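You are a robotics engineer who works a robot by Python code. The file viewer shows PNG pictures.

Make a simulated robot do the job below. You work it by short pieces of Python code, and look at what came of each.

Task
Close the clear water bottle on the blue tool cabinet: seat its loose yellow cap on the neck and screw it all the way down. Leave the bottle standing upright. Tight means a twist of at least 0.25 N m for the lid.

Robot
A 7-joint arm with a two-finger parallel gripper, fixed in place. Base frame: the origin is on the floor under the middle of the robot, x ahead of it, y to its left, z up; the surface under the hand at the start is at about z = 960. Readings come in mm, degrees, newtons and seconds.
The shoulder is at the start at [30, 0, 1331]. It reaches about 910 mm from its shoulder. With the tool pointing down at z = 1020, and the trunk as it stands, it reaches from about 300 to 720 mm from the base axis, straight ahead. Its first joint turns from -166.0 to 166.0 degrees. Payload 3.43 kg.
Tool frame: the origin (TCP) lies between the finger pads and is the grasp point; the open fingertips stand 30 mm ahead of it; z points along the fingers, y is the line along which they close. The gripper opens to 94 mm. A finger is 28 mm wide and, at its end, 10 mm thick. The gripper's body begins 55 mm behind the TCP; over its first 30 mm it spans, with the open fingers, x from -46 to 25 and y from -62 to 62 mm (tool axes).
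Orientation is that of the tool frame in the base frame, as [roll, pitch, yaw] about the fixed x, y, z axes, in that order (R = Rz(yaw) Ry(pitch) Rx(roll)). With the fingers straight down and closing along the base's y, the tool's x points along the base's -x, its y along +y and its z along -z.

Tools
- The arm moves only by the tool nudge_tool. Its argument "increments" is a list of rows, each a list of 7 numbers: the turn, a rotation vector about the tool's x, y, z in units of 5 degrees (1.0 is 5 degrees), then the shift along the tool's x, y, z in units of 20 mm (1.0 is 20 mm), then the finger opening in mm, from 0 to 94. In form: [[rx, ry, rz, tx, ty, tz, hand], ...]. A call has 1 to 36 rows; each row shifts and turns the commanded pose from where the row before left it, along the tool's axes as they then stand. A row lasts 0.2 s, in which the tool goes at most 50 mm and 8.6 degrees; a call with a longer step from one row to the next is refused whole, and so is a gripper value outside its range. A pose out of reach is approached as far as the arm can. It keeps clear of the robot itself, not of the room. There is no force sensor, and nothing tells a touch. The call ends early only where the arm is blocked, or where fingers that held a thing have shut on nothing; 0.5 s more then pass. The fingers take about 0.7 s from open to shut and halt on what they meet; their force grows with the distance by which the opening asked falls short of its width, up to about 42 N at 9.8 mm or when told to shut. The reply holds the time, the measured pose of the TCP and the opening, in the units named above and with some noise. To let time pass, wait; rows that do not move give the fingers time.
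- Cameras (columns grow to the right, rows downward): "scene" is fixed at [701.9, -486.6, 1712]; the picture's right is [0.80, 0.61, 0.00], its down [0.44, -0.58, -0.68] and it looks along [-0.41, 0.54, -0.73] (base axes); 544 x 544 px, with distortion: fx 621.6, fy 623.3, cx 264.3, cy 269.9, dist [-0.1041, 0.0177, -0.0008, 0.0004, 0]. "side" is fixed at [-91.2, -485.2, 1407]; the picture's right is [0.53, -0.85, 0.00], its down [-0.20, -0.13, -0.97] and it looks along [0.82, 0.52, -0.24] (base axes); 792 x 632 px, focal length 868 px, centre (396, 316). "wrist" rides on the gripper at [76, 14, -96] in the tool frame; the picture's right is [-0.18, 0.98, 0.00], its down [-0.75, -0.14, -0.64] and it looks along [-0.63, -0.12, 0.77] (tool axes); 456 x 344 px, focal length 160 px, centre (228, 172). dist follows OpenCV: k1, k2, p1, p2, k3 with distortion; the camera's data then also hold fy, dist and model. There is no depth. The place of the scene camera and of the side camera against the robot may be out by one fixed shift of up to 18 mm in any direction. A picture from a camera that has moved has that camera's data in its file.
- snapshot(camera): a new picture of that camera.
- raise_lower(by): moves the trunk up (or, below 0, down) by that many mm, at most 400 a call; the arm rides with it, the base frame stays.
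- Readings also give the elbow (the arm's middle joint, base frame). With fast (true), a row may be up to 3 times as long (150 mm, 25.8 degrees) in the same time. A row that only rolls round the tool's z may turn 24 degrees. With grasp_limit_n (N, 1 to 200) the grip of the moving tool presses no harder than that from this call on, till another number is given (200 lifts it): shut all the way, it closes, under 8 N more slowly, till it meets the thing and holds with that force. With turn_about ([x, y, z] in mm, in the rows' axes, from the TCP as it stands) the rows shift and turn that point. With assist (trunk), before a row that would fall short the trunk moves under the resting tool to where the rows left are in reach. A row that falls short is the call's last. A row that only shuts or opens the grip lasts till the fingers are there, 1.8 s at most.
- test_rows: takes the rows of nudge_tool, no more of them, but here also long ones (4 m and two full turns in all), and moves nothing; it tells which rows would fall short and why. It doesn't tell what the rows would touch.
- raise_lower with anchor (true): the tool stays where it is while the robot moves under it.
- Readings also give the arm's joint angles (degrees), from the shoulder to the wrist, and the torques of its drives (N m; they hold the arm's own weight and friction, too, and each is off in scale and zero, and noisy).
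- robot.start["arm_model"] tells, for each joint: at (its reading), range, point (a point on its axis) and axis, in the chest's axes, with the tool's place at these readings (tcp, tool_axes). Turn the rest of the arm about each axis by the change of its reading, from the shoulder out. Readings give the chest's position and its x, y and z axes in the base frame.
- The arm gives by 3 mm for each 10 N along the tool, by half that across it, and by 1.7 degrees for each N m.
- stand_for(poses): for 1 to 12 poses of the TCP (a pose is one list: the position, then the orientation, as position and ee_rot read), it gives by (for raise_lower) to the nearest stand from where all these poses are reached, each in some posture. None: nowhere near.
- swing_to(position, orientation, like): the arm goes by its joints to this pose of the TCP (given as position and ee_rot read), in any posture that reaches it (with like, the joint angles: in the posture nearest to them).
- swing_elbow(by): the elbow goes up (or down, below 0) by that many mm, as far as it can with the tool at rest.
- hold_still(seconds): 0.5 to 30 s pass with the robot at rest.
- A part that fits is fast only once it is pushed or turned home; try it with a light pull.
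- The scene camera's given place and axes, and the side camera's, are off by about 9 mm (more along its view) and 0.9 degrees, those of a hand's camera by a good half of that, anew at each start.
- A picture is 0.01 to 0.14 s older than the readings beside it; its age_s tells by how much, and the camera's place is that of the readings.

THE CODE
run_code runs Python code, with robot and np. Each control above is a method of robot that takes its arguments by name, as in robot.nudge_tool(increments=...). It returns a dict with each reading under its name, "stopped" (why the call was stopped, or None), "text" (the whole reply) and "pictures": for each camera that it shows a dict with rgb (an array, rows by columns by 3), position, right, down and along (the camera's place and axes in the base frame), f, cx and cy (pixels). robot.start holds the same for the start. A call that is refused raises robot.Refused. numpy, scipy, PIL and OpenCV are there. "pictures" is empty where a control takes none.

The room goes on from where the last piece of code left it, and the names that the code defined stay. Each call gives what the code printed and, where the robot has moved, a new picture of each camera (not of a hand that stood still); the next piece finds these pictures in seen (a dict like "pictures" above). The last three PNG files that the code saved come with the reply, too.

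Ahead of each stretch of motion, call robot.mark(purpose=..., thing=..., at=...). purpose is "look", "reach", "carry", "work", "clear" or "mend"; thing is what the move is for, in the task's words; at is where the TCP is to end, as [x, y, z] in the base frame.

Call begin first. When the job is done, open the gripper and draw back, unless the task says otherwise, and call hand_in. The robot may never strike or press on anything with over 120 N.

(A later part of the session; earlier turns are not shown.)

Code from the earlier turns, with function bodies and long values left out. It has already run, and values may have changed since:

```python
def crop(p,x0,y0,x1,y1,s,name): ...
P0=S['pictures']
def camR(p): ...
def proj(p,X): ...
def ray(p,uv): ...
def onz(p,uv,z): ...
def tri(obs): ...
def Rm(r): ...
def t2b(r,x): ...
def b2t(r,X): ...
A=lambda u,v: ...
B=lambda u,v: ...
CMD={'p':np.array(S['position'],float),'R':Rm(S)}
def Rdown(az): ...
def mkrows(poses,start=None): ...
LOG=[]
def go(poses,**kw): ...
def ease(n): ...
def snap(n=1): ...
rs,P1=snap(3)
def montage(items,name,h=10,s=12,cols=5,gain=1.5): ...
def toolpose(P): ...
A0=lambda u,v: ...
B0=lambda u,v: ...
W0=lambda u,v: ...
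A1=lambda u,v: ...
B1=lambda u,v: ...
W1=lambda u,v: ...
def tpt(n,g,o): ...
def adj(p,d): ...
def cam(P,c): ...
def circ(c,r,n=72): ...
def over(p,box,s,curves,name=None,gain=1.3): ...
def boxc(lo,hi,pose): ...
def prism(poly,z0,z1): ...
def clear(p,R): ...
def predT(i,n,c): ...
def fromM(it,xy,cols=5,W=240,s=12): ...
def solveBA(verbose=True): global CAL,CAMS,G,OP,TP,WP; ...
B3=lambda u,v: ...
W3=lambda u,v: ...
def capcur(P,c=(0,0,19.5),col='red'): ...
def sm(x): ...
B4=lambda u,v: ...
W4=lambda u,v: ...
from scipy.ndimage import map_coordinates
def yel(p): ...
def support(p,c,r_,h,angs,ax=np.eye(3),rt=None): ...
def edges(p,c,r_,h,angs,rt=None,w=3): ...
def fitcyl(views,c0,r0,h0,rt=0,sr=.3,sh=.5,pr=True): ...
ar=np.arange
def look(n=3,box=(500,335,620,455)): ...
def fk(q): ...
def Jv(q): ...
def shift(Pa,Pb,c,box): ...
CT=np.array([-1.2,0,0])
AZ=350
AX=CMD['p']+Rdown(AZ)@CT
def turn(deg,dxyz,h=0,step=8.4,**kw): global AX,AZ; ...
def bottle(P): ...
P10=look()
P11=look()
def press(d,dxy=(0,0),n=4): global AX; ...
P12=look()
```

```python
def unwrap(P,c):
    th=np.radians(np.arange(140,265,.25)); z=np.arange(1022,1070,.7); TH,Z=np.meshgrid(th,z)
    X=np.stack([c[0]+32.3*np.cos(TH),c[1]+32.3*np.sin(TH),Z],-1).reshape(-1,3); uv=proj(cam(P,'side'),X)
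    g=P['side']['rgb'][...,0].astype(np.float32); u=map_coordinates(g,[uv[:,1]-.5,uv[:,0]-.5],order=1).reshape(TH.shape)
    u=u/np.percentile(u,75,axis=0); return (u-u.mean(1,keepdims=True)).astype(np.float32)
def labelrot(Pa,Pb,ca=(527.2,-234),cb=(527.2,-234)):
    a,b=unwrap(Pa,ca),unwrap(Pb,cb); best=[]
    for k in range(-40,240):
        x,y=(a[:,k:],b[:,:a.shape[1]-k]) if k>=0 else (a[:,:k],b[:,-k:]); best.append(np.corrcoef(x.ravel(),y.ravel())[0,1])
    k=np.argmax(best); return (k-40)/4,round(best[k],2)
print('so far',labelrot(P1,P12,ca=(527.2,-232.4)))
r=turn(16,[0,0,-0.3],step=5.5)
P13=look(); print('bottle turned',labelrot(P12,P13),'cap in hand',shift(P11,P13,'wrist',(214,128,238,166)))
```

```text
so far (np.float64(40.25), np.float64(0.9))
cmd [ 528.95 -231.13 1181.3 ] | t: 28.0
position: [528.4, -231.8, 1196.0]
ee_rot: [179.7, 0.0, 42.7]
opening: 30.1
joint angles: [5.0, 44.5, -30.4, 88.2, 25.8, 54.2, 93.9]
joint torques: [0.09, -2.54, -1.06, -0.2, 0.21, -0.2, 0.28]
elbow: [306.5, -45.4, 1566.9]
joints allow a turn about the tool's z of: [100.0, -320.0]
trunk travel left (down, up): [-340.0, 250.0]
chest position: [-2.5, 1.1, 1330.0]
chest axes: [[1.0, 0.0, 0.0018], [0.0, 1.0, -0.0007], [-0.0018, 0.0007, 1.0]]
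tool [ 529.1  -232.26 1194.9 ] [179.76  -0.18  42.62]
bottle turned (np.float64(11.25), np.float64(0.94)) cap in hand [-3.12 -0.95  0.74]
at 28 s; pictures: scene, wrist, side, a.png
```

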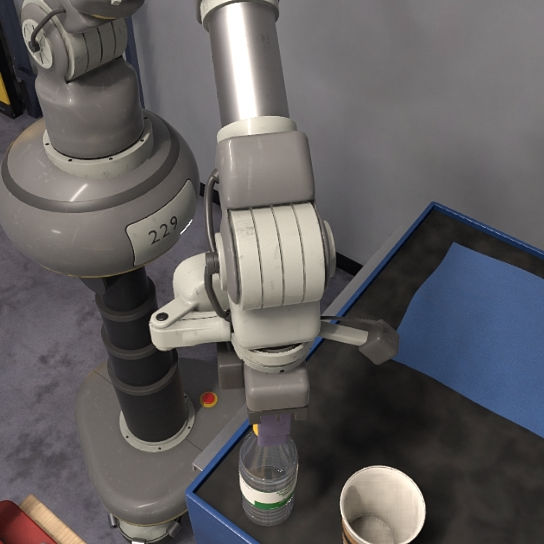

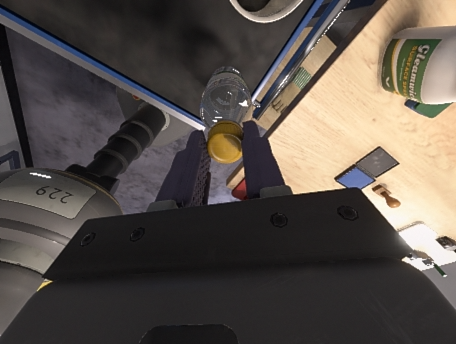

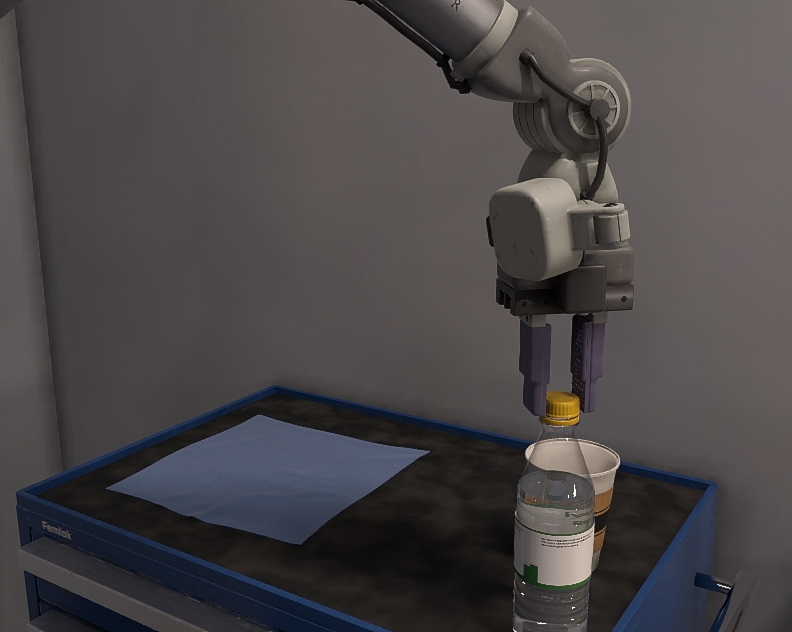

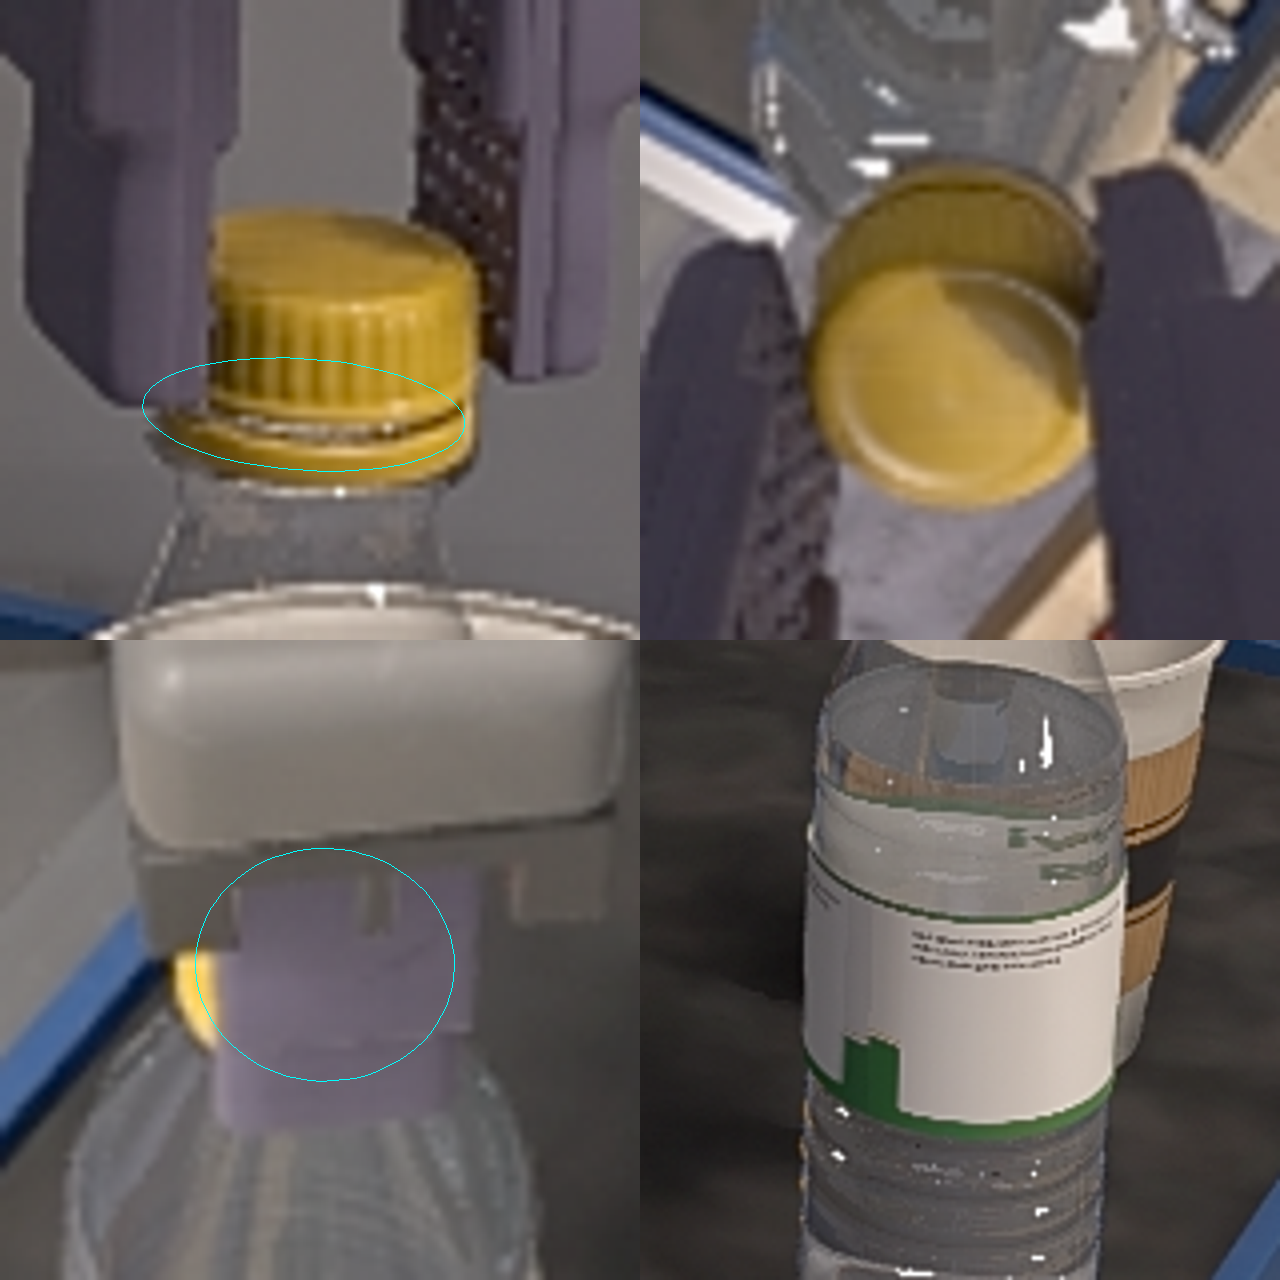

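```python
R=Rdown(AZ); v=np.array([0,0,-8.5]); poses=[(AX+v*s-R@CT,R,0) for s in ease(4)]
for a in (3,6.5,9): poses.append((AX+v-Rdown(AZ-a)@CT,Rdown(AZ-a),0))
r=go(poses); AX=AX+v; AZ-=9
P14=look(); print('bottle turned',labelrot(P13,P14))
```

```text
cmd [ 529.06 -231.28 1172.8 ] | t: 30.0
position: [528.1, -234.1, 1196.0]
ee_rot: [179.2, -0.2, 33.9]
opening: 30.4
joint angles: [3.8, 45.1, -32.3, 88.3, 27.7, 54.0, 101.3]
joint torques: [0.1, 4.29, 1.32, 4.21, 0.33, 0.14, 0.38]
elbow: [306.0, -38.9, 1565.7]
joints allow a turn about the tool's z of: [90.0, -330.0]
trunk travel left (down, up): [-340.0, 250.0]
chest position: [-2.6, 1.0, 1331.4]
chest axes: [[1.0, 0.0, 0.0029], [0.0, 1.0, -0.0013], [-0.0029, 0.0013, 1.0]]
tool [ 529.39 -232.43 1193.55] [179.21  -0.43  33.8 ]
bottle turned (np.float64(0.25), np.float64(0.99))
at 30 s; pictures: scene, wrist, side, a.png
```

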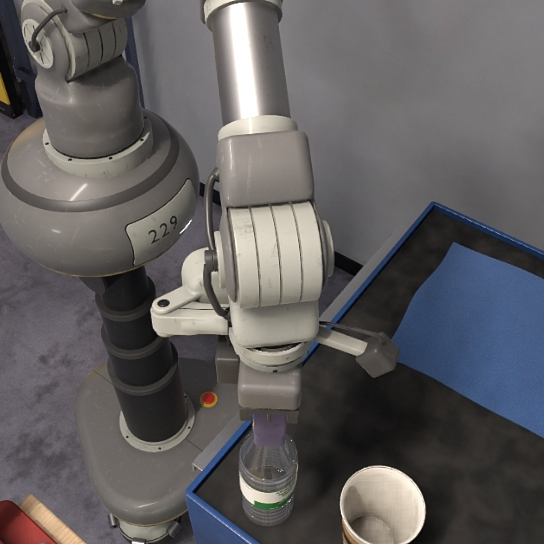

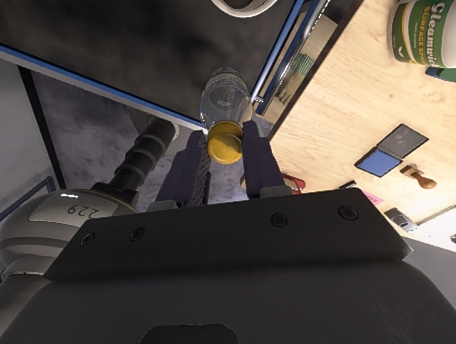

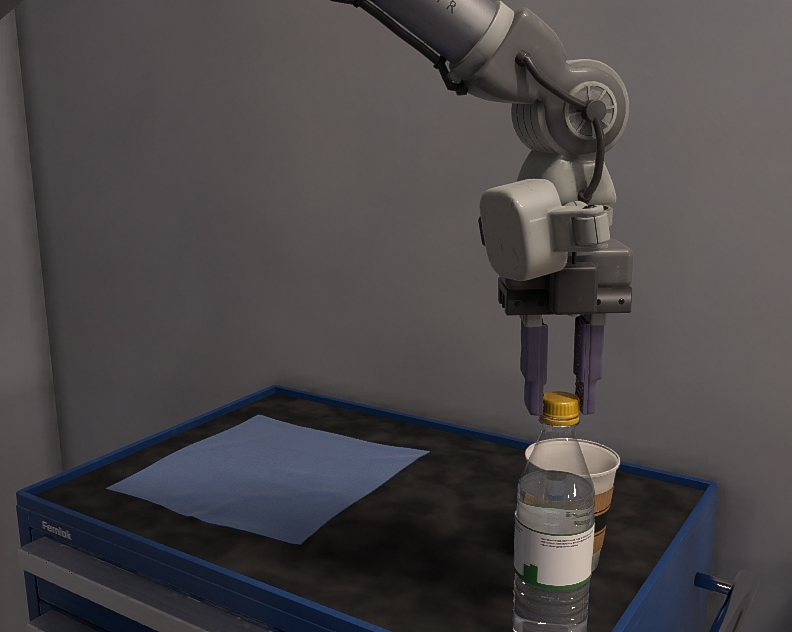

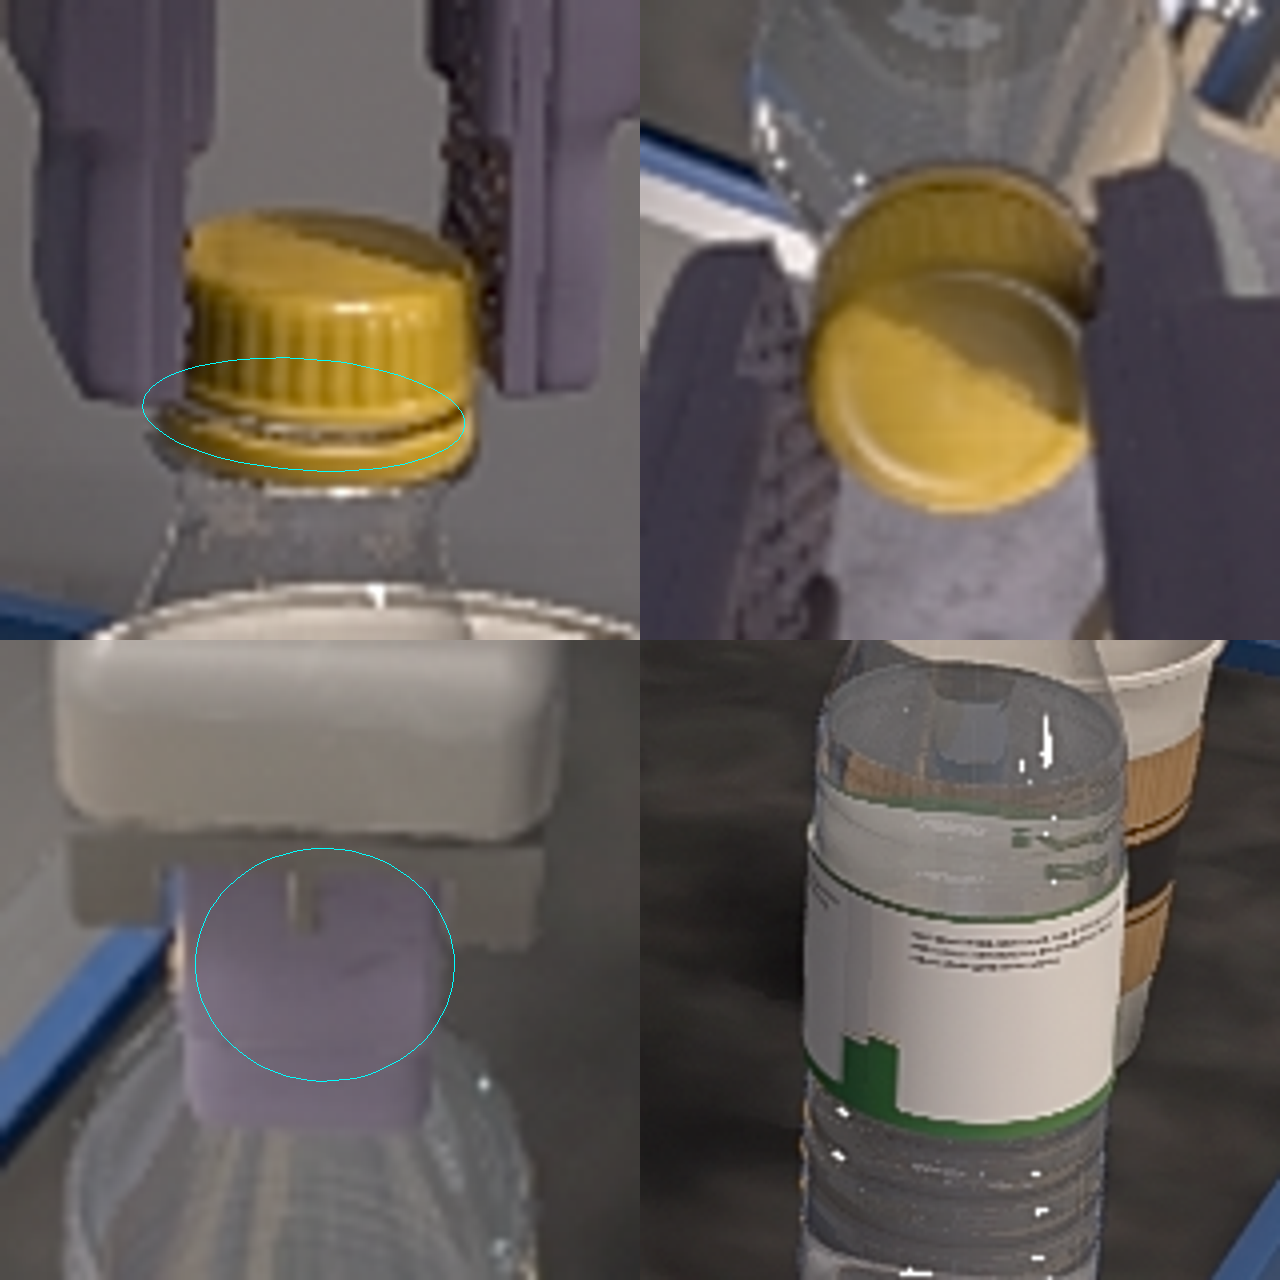

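```python
r=turn(8,[0,0,0],step=3)
P15=look(); print('bottle turned',labelrot(P14,P15))
```

```text
cmd [ 529.15 -231.43 1172.8 ] | t: 31.1
position: [528.5, -234.0, 1195.9]
ee_rot: [179.2, -0.2, 26.0]
opening: 30.3
joint angles: [2.6, 45.8, -34.2, 88.1, 29.3, 54.7, 108.4]
joint torques: [0.12, 4.31, 1.25, 3.46, 0.22, -0.1, 0.33]
elbow: [310.6, -34.1, 1559.5]
joints allow a turn about the tool's z of: [80.0, -340.0]
trunk travel left (down, up): [-340.0, 250.0]
chest position: [-2.6, 1.0, 1331.3]
chest axes: [[1.0, 0.0, 0.0029], [0.0, 1.0, -0.0013], [-0.0029, 0.0013, 1.0]]
tool [ 528.91 -233.29 1194.49] [179.33  -0.27  25.87]
bottle turned (np.float64(8.0), np.float64(0.97))
at 31 s; pictures: scene, wrist, side, a.png
```

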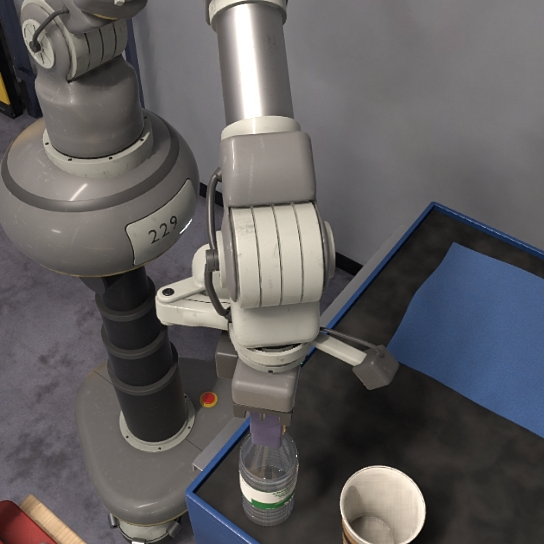

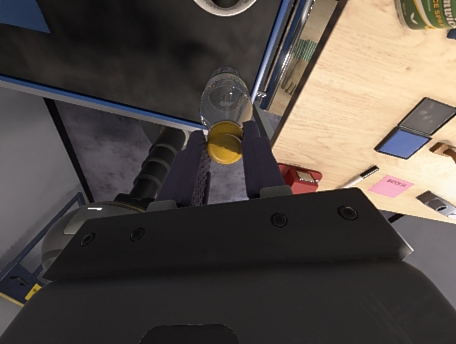

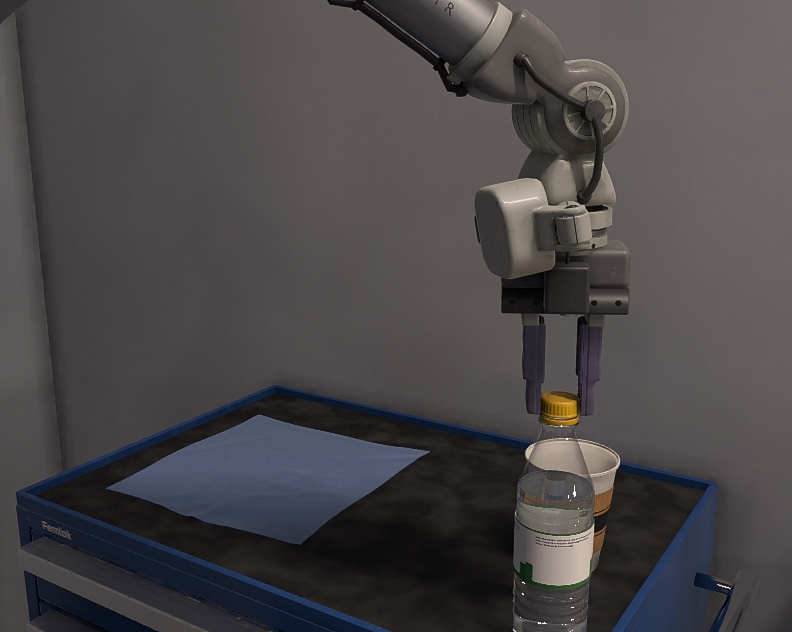

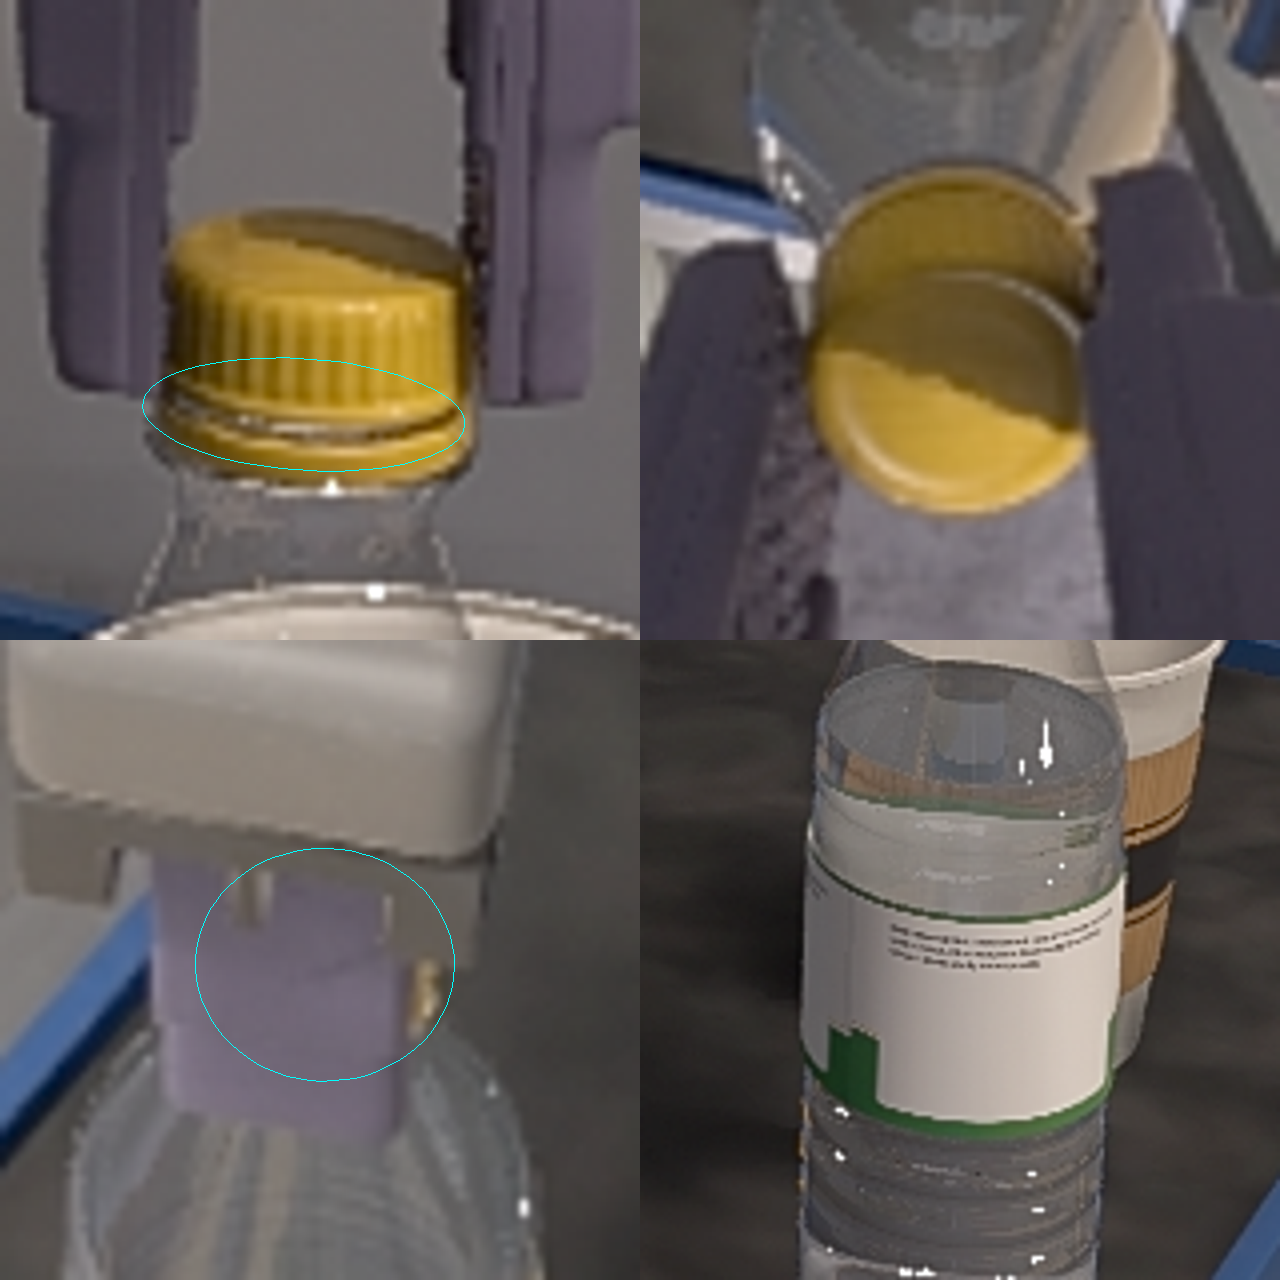

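```python
R=Rdown(AZ); v=np.array([0,0,-7.5]); poses=[(AX+v*s-R@CT,R,0) for s in ease(4)]
for a in (3,6.5,9): poses.append((AX+v-Rdown(AZ-a)@CT,Rdown(AZ-a),0))
r=go(poses); AX=AX+v; AZ-=9
print(r['stopped'])
P16=look(); print('bottle turned',labelrot(P15,P16))
```

```text
cmd [ 529.21 -231.6  1165.3 ] | t: 32.4
position: [532.0, -234.2, 1194.0]
ee_rot: [179.8, 0.0, 25.3]
opening: 30.3
joint angles: [2.7, 45.9, -34.3, 87.6, 29.2, 55.5, 109.0]
joint torques: [1.37, -14.94, -4.65, -6.01, -0.05, -0.75, -0.05]
elbow: [312.3, -34.5, 1559.1]
joints allow a turn about the tool's z of: [80.0, -340.0]
trunk travel left (down, up): [-340.0, 250.0]
chest position: [0.5, -0.0, 1329.4]
chest axes: [[1.0, 0.0001, 0.0001], [-0.0001, 1.0, -0.0003], [-0.0001, 0.0003, 1.0]]
stopped in row 5: the arm was blocked; the commanded pose is now the measured one
stopped in row 5: the arm was blocked; the commanded pose is now the measured one
tool [ 531.88 -232.86 1193.72] [179.8    0.05  25.3 ]
bottle turned (np.float64(-1.75), np.float64(0.79))
at 32 s; pictures: scene, wrist, side, a.png
```

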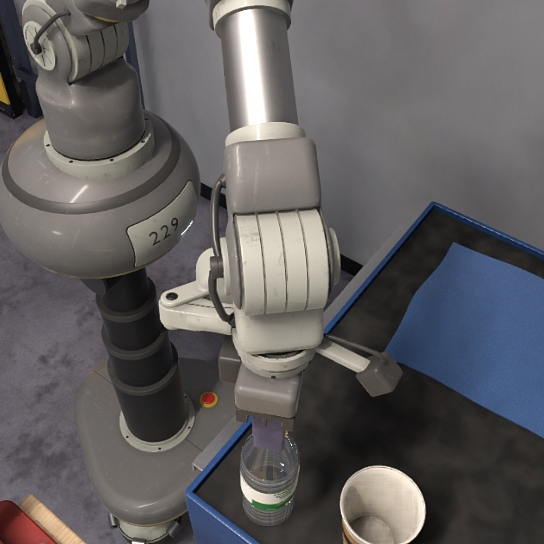

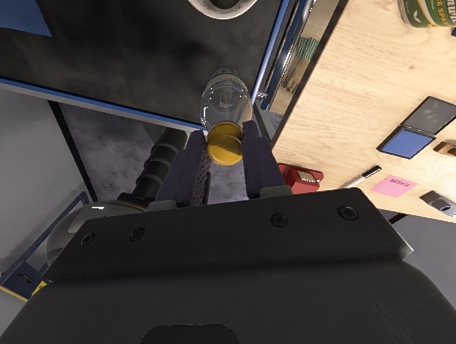

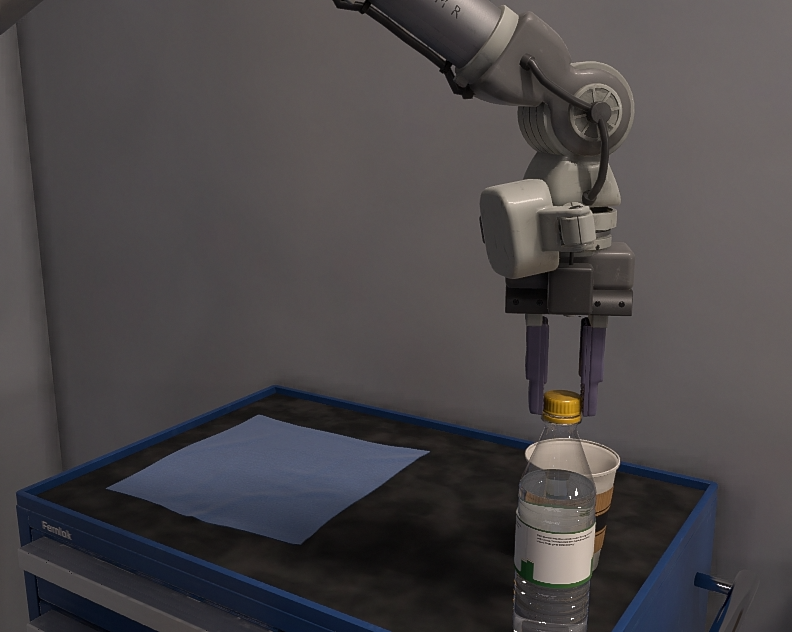

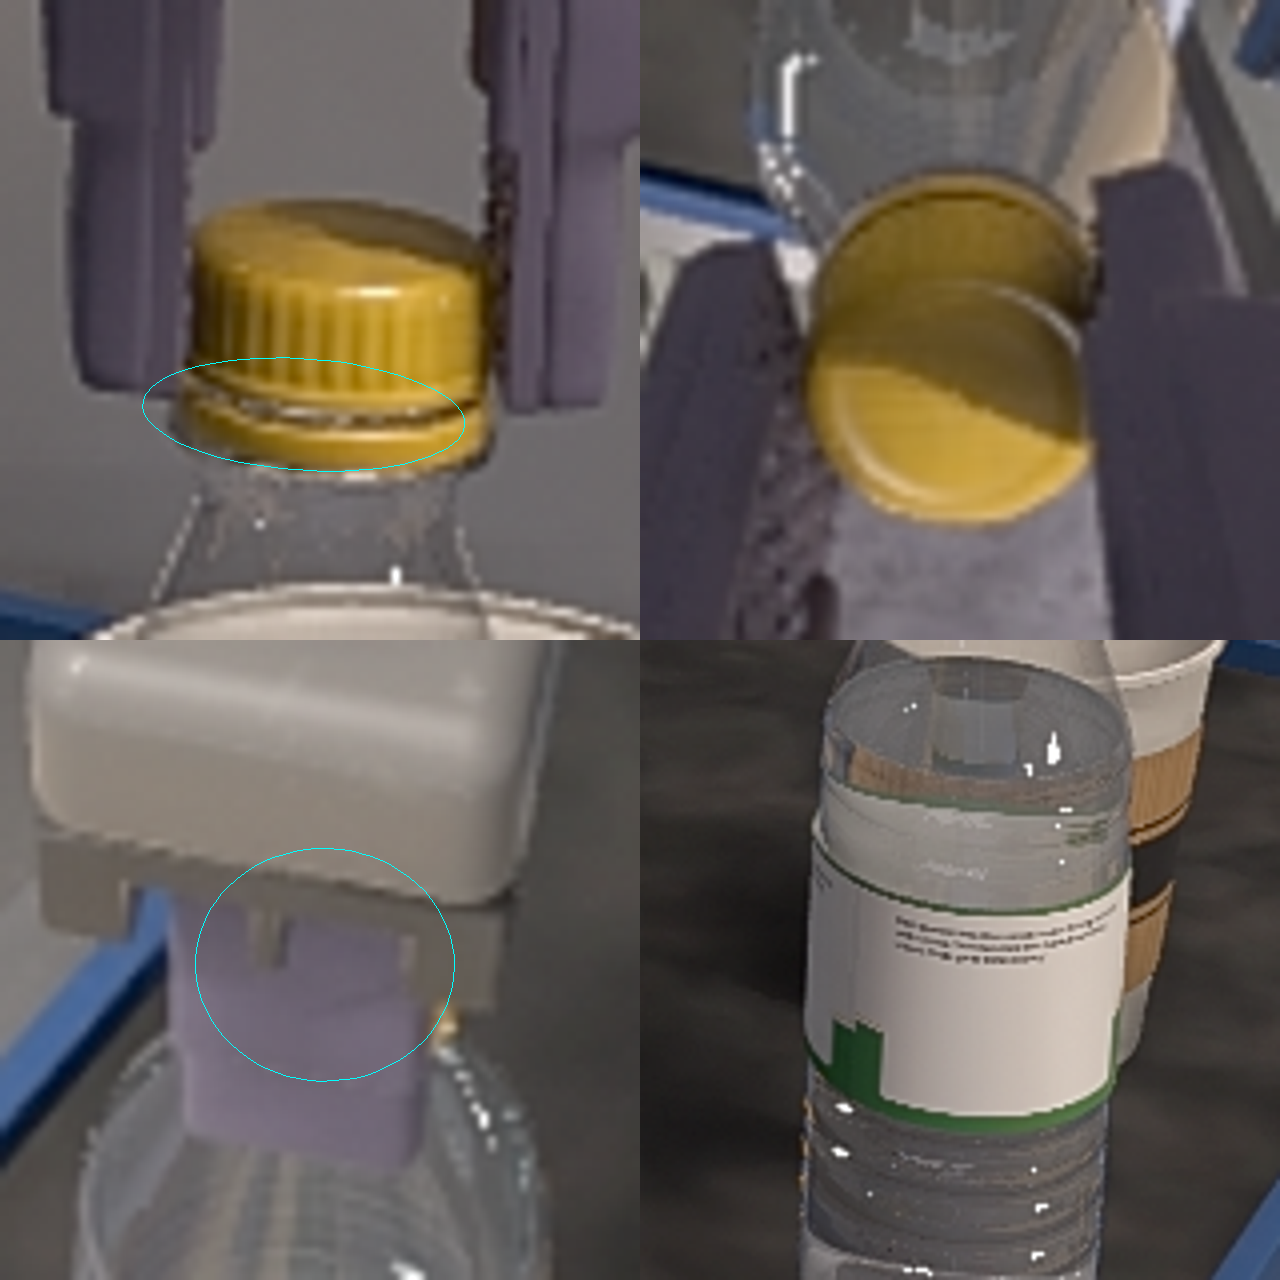

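```python
seq={'P11':P11,'P12':P12,'P13':P13,'P14':P14,'P15':P15,'P16':P16}
ims=[]
for n,P in seq.items():
    s=cam(P,'side'); 
    # lateral centre of the cap from its right silhouette
    x=fitcyl([(s,np.r_[ar(-90,1,10)])],np.array([527.2,-234,1175.5]),15.0,13.6,rt=1,sr=.01,sh=.01,pr=False)
    th=np.radians(np.arange(178,240,.5)); z=np.arange(-10,-3,.5); TH,Z=np.meshgrid(th,z)
    X=np.stack([x[0]+15.2*np.cos(TH),x[1]+15.2*np.sin(TH),x[2]+Z],-1).reshape(-1,3); uv=proj(s,X)
    u=map_coordinates(P['side']['rgb'][...,0].astype(float),[uv[:,1]-.5,uv[:,0]-.5],order=3).reshape(TH.shape).mean(0)
    u=u/np.polyval(np.polyfit(th,u,3),th)-1; wn=np.hanning(len(u)); sp={N:(u*wn*np.exp(-1j*N*(th-th.mean()))).sum() for N in range(24,60)}; Nb=max(sp,key=lambda k:abs(sp[k]))
    # in the hand
    p,R=toolpose(P); w_=cam(P,'wrist'); xw=fitcyl([(w_,ar(60,131,10))],p+R@[-1.2,0,19.2],15,13.6,rt=1,sr=.01,sh=.01,pr=False)
    th2=np.radians(np.arange(-25,50,.5)); TH,Z=np.meshgrid(th2,np.arange(22,30,.5)); X=p+np.stack([-1.2+15.2*np.cos(TH),15.2*np.sin(TH),Z],-1).reshape(-1,3)@R.T; uv=proj(w_,X)
    u2=map_coordinates(P['wrist']['rgb'][...,0].astype(float),[uv[:,1]-.5,uv[:,0]-.5],order=3).reshape(TH.shape).mean(0); u2=u2/np.polyval(np.polyfit(th2,u2,3),th2)-1
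    c2=(u2*np.hanning(len(u2))*np.exp(-1j*36*th2)).sum()
    print(n,x[:3],'ribs',Nb,'phase deg',round(-np.degrees(np.angle(sp[36]))/36,1),'| in hand',(xw[:3]-p)@R,'phase',round(-np.degrees(np.angle(c2))/36,1),round(abs(c2),2))
for p,R,rr in LOG[5:]:
    az=np.degrees(np.arctan2(R[1,0],R[0,0])); print(round(az),'lag',round((rr['ee_rot'][2]-az+180)%360-180,2),'tau7',rr['joint torques'][6],'tau2',rr['joint torques'][1],'depth',round(rr['position'][2]-p[2],1))
```

```text
P11 [ 527.62 -233.47 1175.49] ribs 32 phase deg 2.5 | in hand [-3.21 -0.38 21.16] phase 4.0 0.16
P12 [ 527.72 -233.7  1175.39] ribs 32 phase deg 2.1 | in hand [-2.96 -0.32 20.78] phase 2.5 0.09
P13 [ 526.04 -234.07 1175.01] ribs 32 phase deg -0.9 | in hand [-2.76 -0.09 20.53] phase 1.6 0.28
P14 [ 526.76 -233.5  1174.64] ribs 31 phase deg 3.2 | in hand [-3.15 -0.17 20.53] phase -0.4 0.49
P15 [ 526.21 -233.69 1175.09] ribs 32 phase deg -4.1 | in hand [-3.37 -0.27 20.58] phase -1.2 0.34
P16 [ 524.81 -232.99 1175.85] ribs 32 phase deg -2.9 | in hand [-3.58 -0.34 18.86] phase -3.2 0.23
-10 lag -0.2 tau7 0.0 tau2 -15.73 depth 2.5
-10 lag -0.4 tau7 -0.04 tau2 -16.33 depth 1.1
-10 lag 0.0 tau7 -0.02 tau2 -12.32 depth 4.6
-110 lag 0.2 tau7 0.06 tau2 -13.99 depth 3.3
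116 lag 0.1 tau7 0.07 tau2 -10.7 depth 5.0
58 lag 0.3 tau7 0.14 tau2 -9.03 depth 6.6
58 lag 0.2 tau7 0.08 tau2 -2.56 depth 13.5
42 lag 0.7 tau7 0.28 tau2 -2.54 depth 14.7
33 lag 0.9 tau7 0.38 tau2 4.29 depth 23.2
25 lag 1.0 tau7 0.33 tau2 4.31 depth 23.1
16 lag 9.3 tau7 -0.05 tau2 -14.94 depth 28.7
at 32 s; pictures: none, as the robot has not moved
```

```python
CMD['p']=np.array(r['position']);CMD['R']=Rm(r); R=CMD['R'].copy(); p0=CMD['p'].copy(); p1=p0+[-3.3,1.1,0]
robot.mark(purpose='clear',thing='closed water bottle',at=[float(v) for v in p1+[0,0,100]])
poses=[(p0+(p1-p0)*s,R,0) for s in (.5,1)]+[(p1,R,60)]+[(p1+[0,0,100*s],R,60+20*s) for s in ease(7)]
r=go(poses)
P17=look()
print('cup',shift(P1,P17,'side',(598,440,625,500)),'cloth',shift(P0,P17,'side',(280,525,325,555)))
crop(P17['side'],480,375,640,632,4,'b.png')
```

```text
cmd [ 528.7 -233.1 1294. ] | t: 35.2
position: [527.7, -234.3, 1290.2]
ee_rot: [179.2, -0.2, 25.4]
opening: 79.4
joint angles: [0.6, 38.2, -38.1, 83.8, 24.6, 65.7, 112.0]
joint torques: [0.72, -15.07, -4.98, -6.83, -0.26, 0.19, 0.04]
elbow: [279.7, -31.5, 1599.7]
joints allow a turn about the tool's z of: [80.0, -340.0]
trunk travel left (down, up): [-340.0, 250.0]
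chest position: [-0.2, 0.2, 1329.6]
chest axes: [[1.0, 0.0, -0.0002], [0.0, 1.0, 0.0], [0.0002, 0.0, 1.0]]
tool [ 529.22 -234.4  1289.85] [179.22  -0.35  25.33]
cup [0.01 0.   1.  ] cloth [-0.15  0.03  0.97]
at 35 s; pictures: scene, wrist, side, a.png, b.png
```

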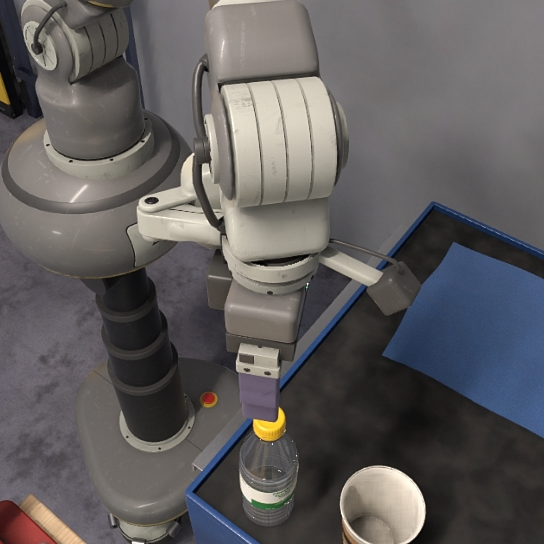

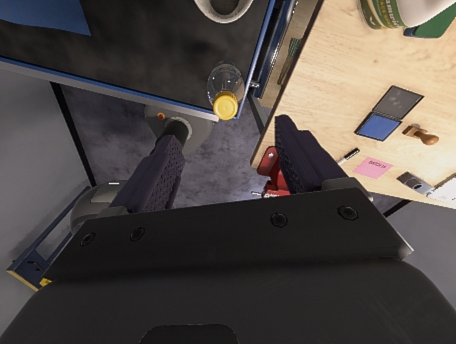

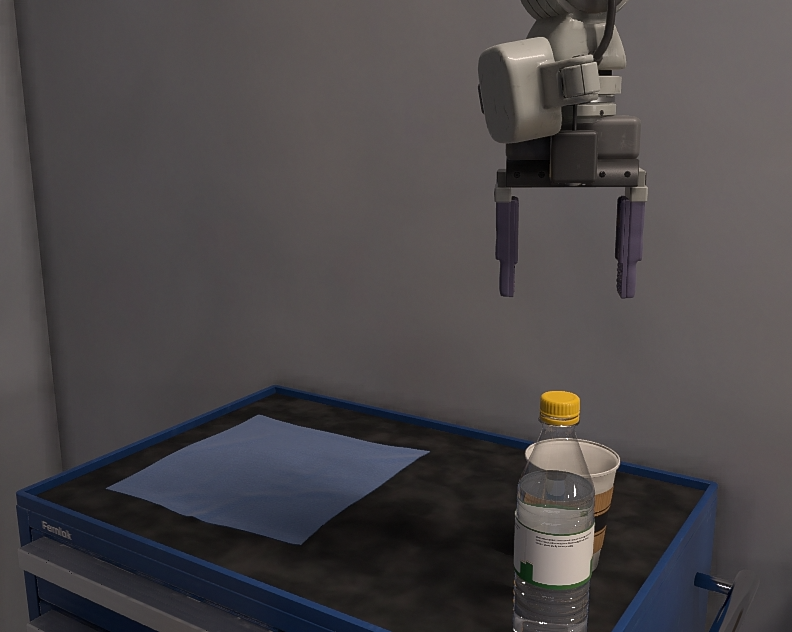

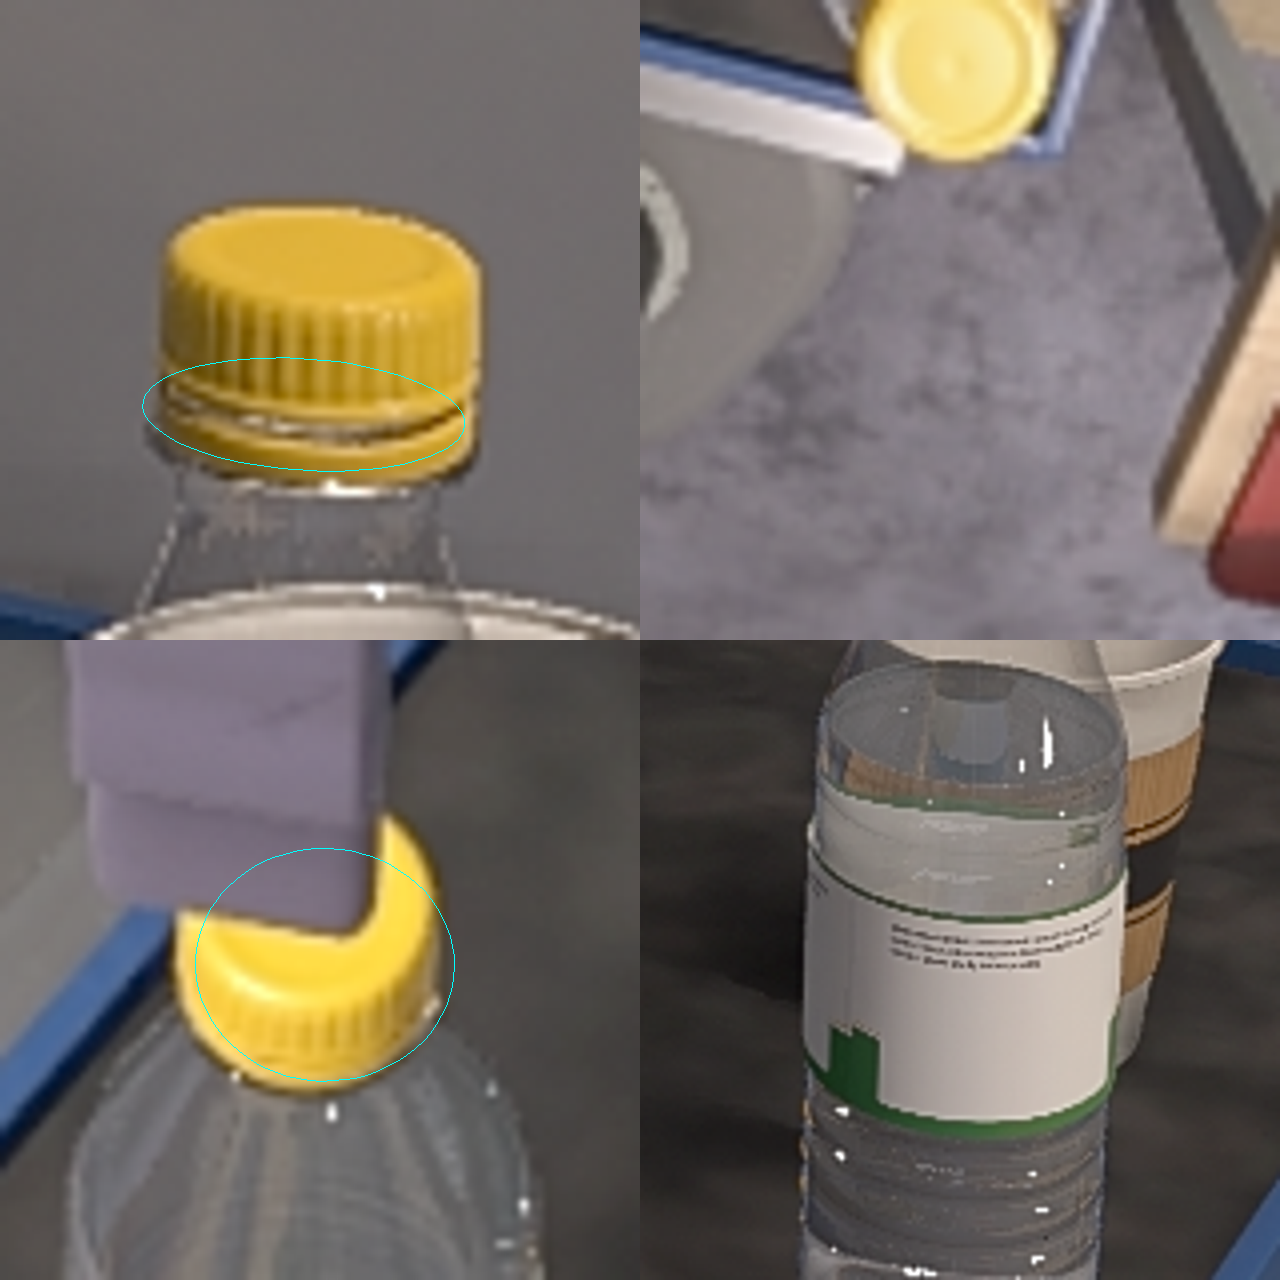

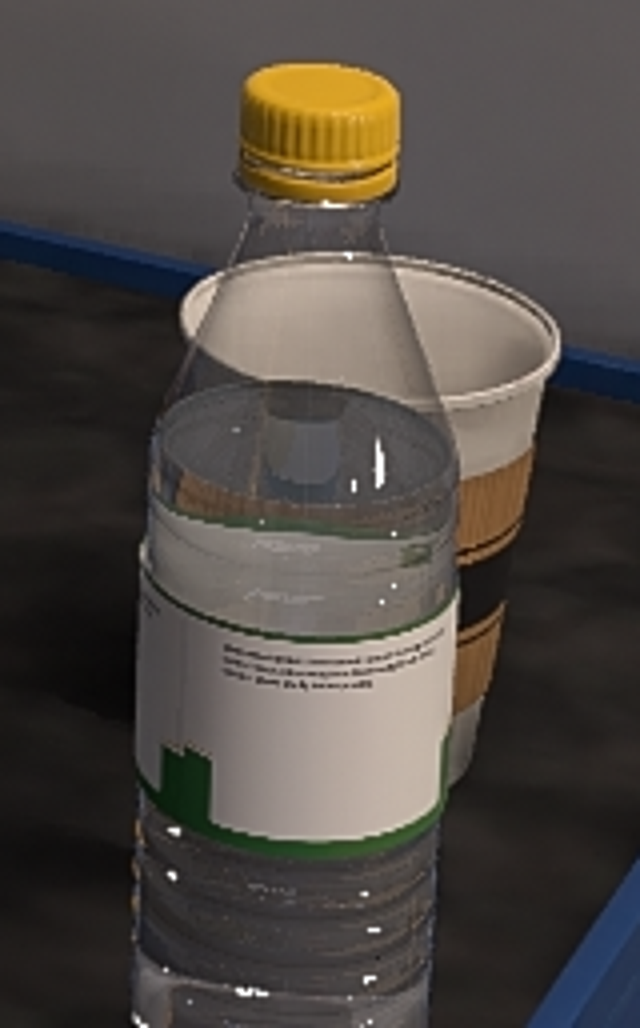

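Request:
hand_in()

```text
Handed in.
```

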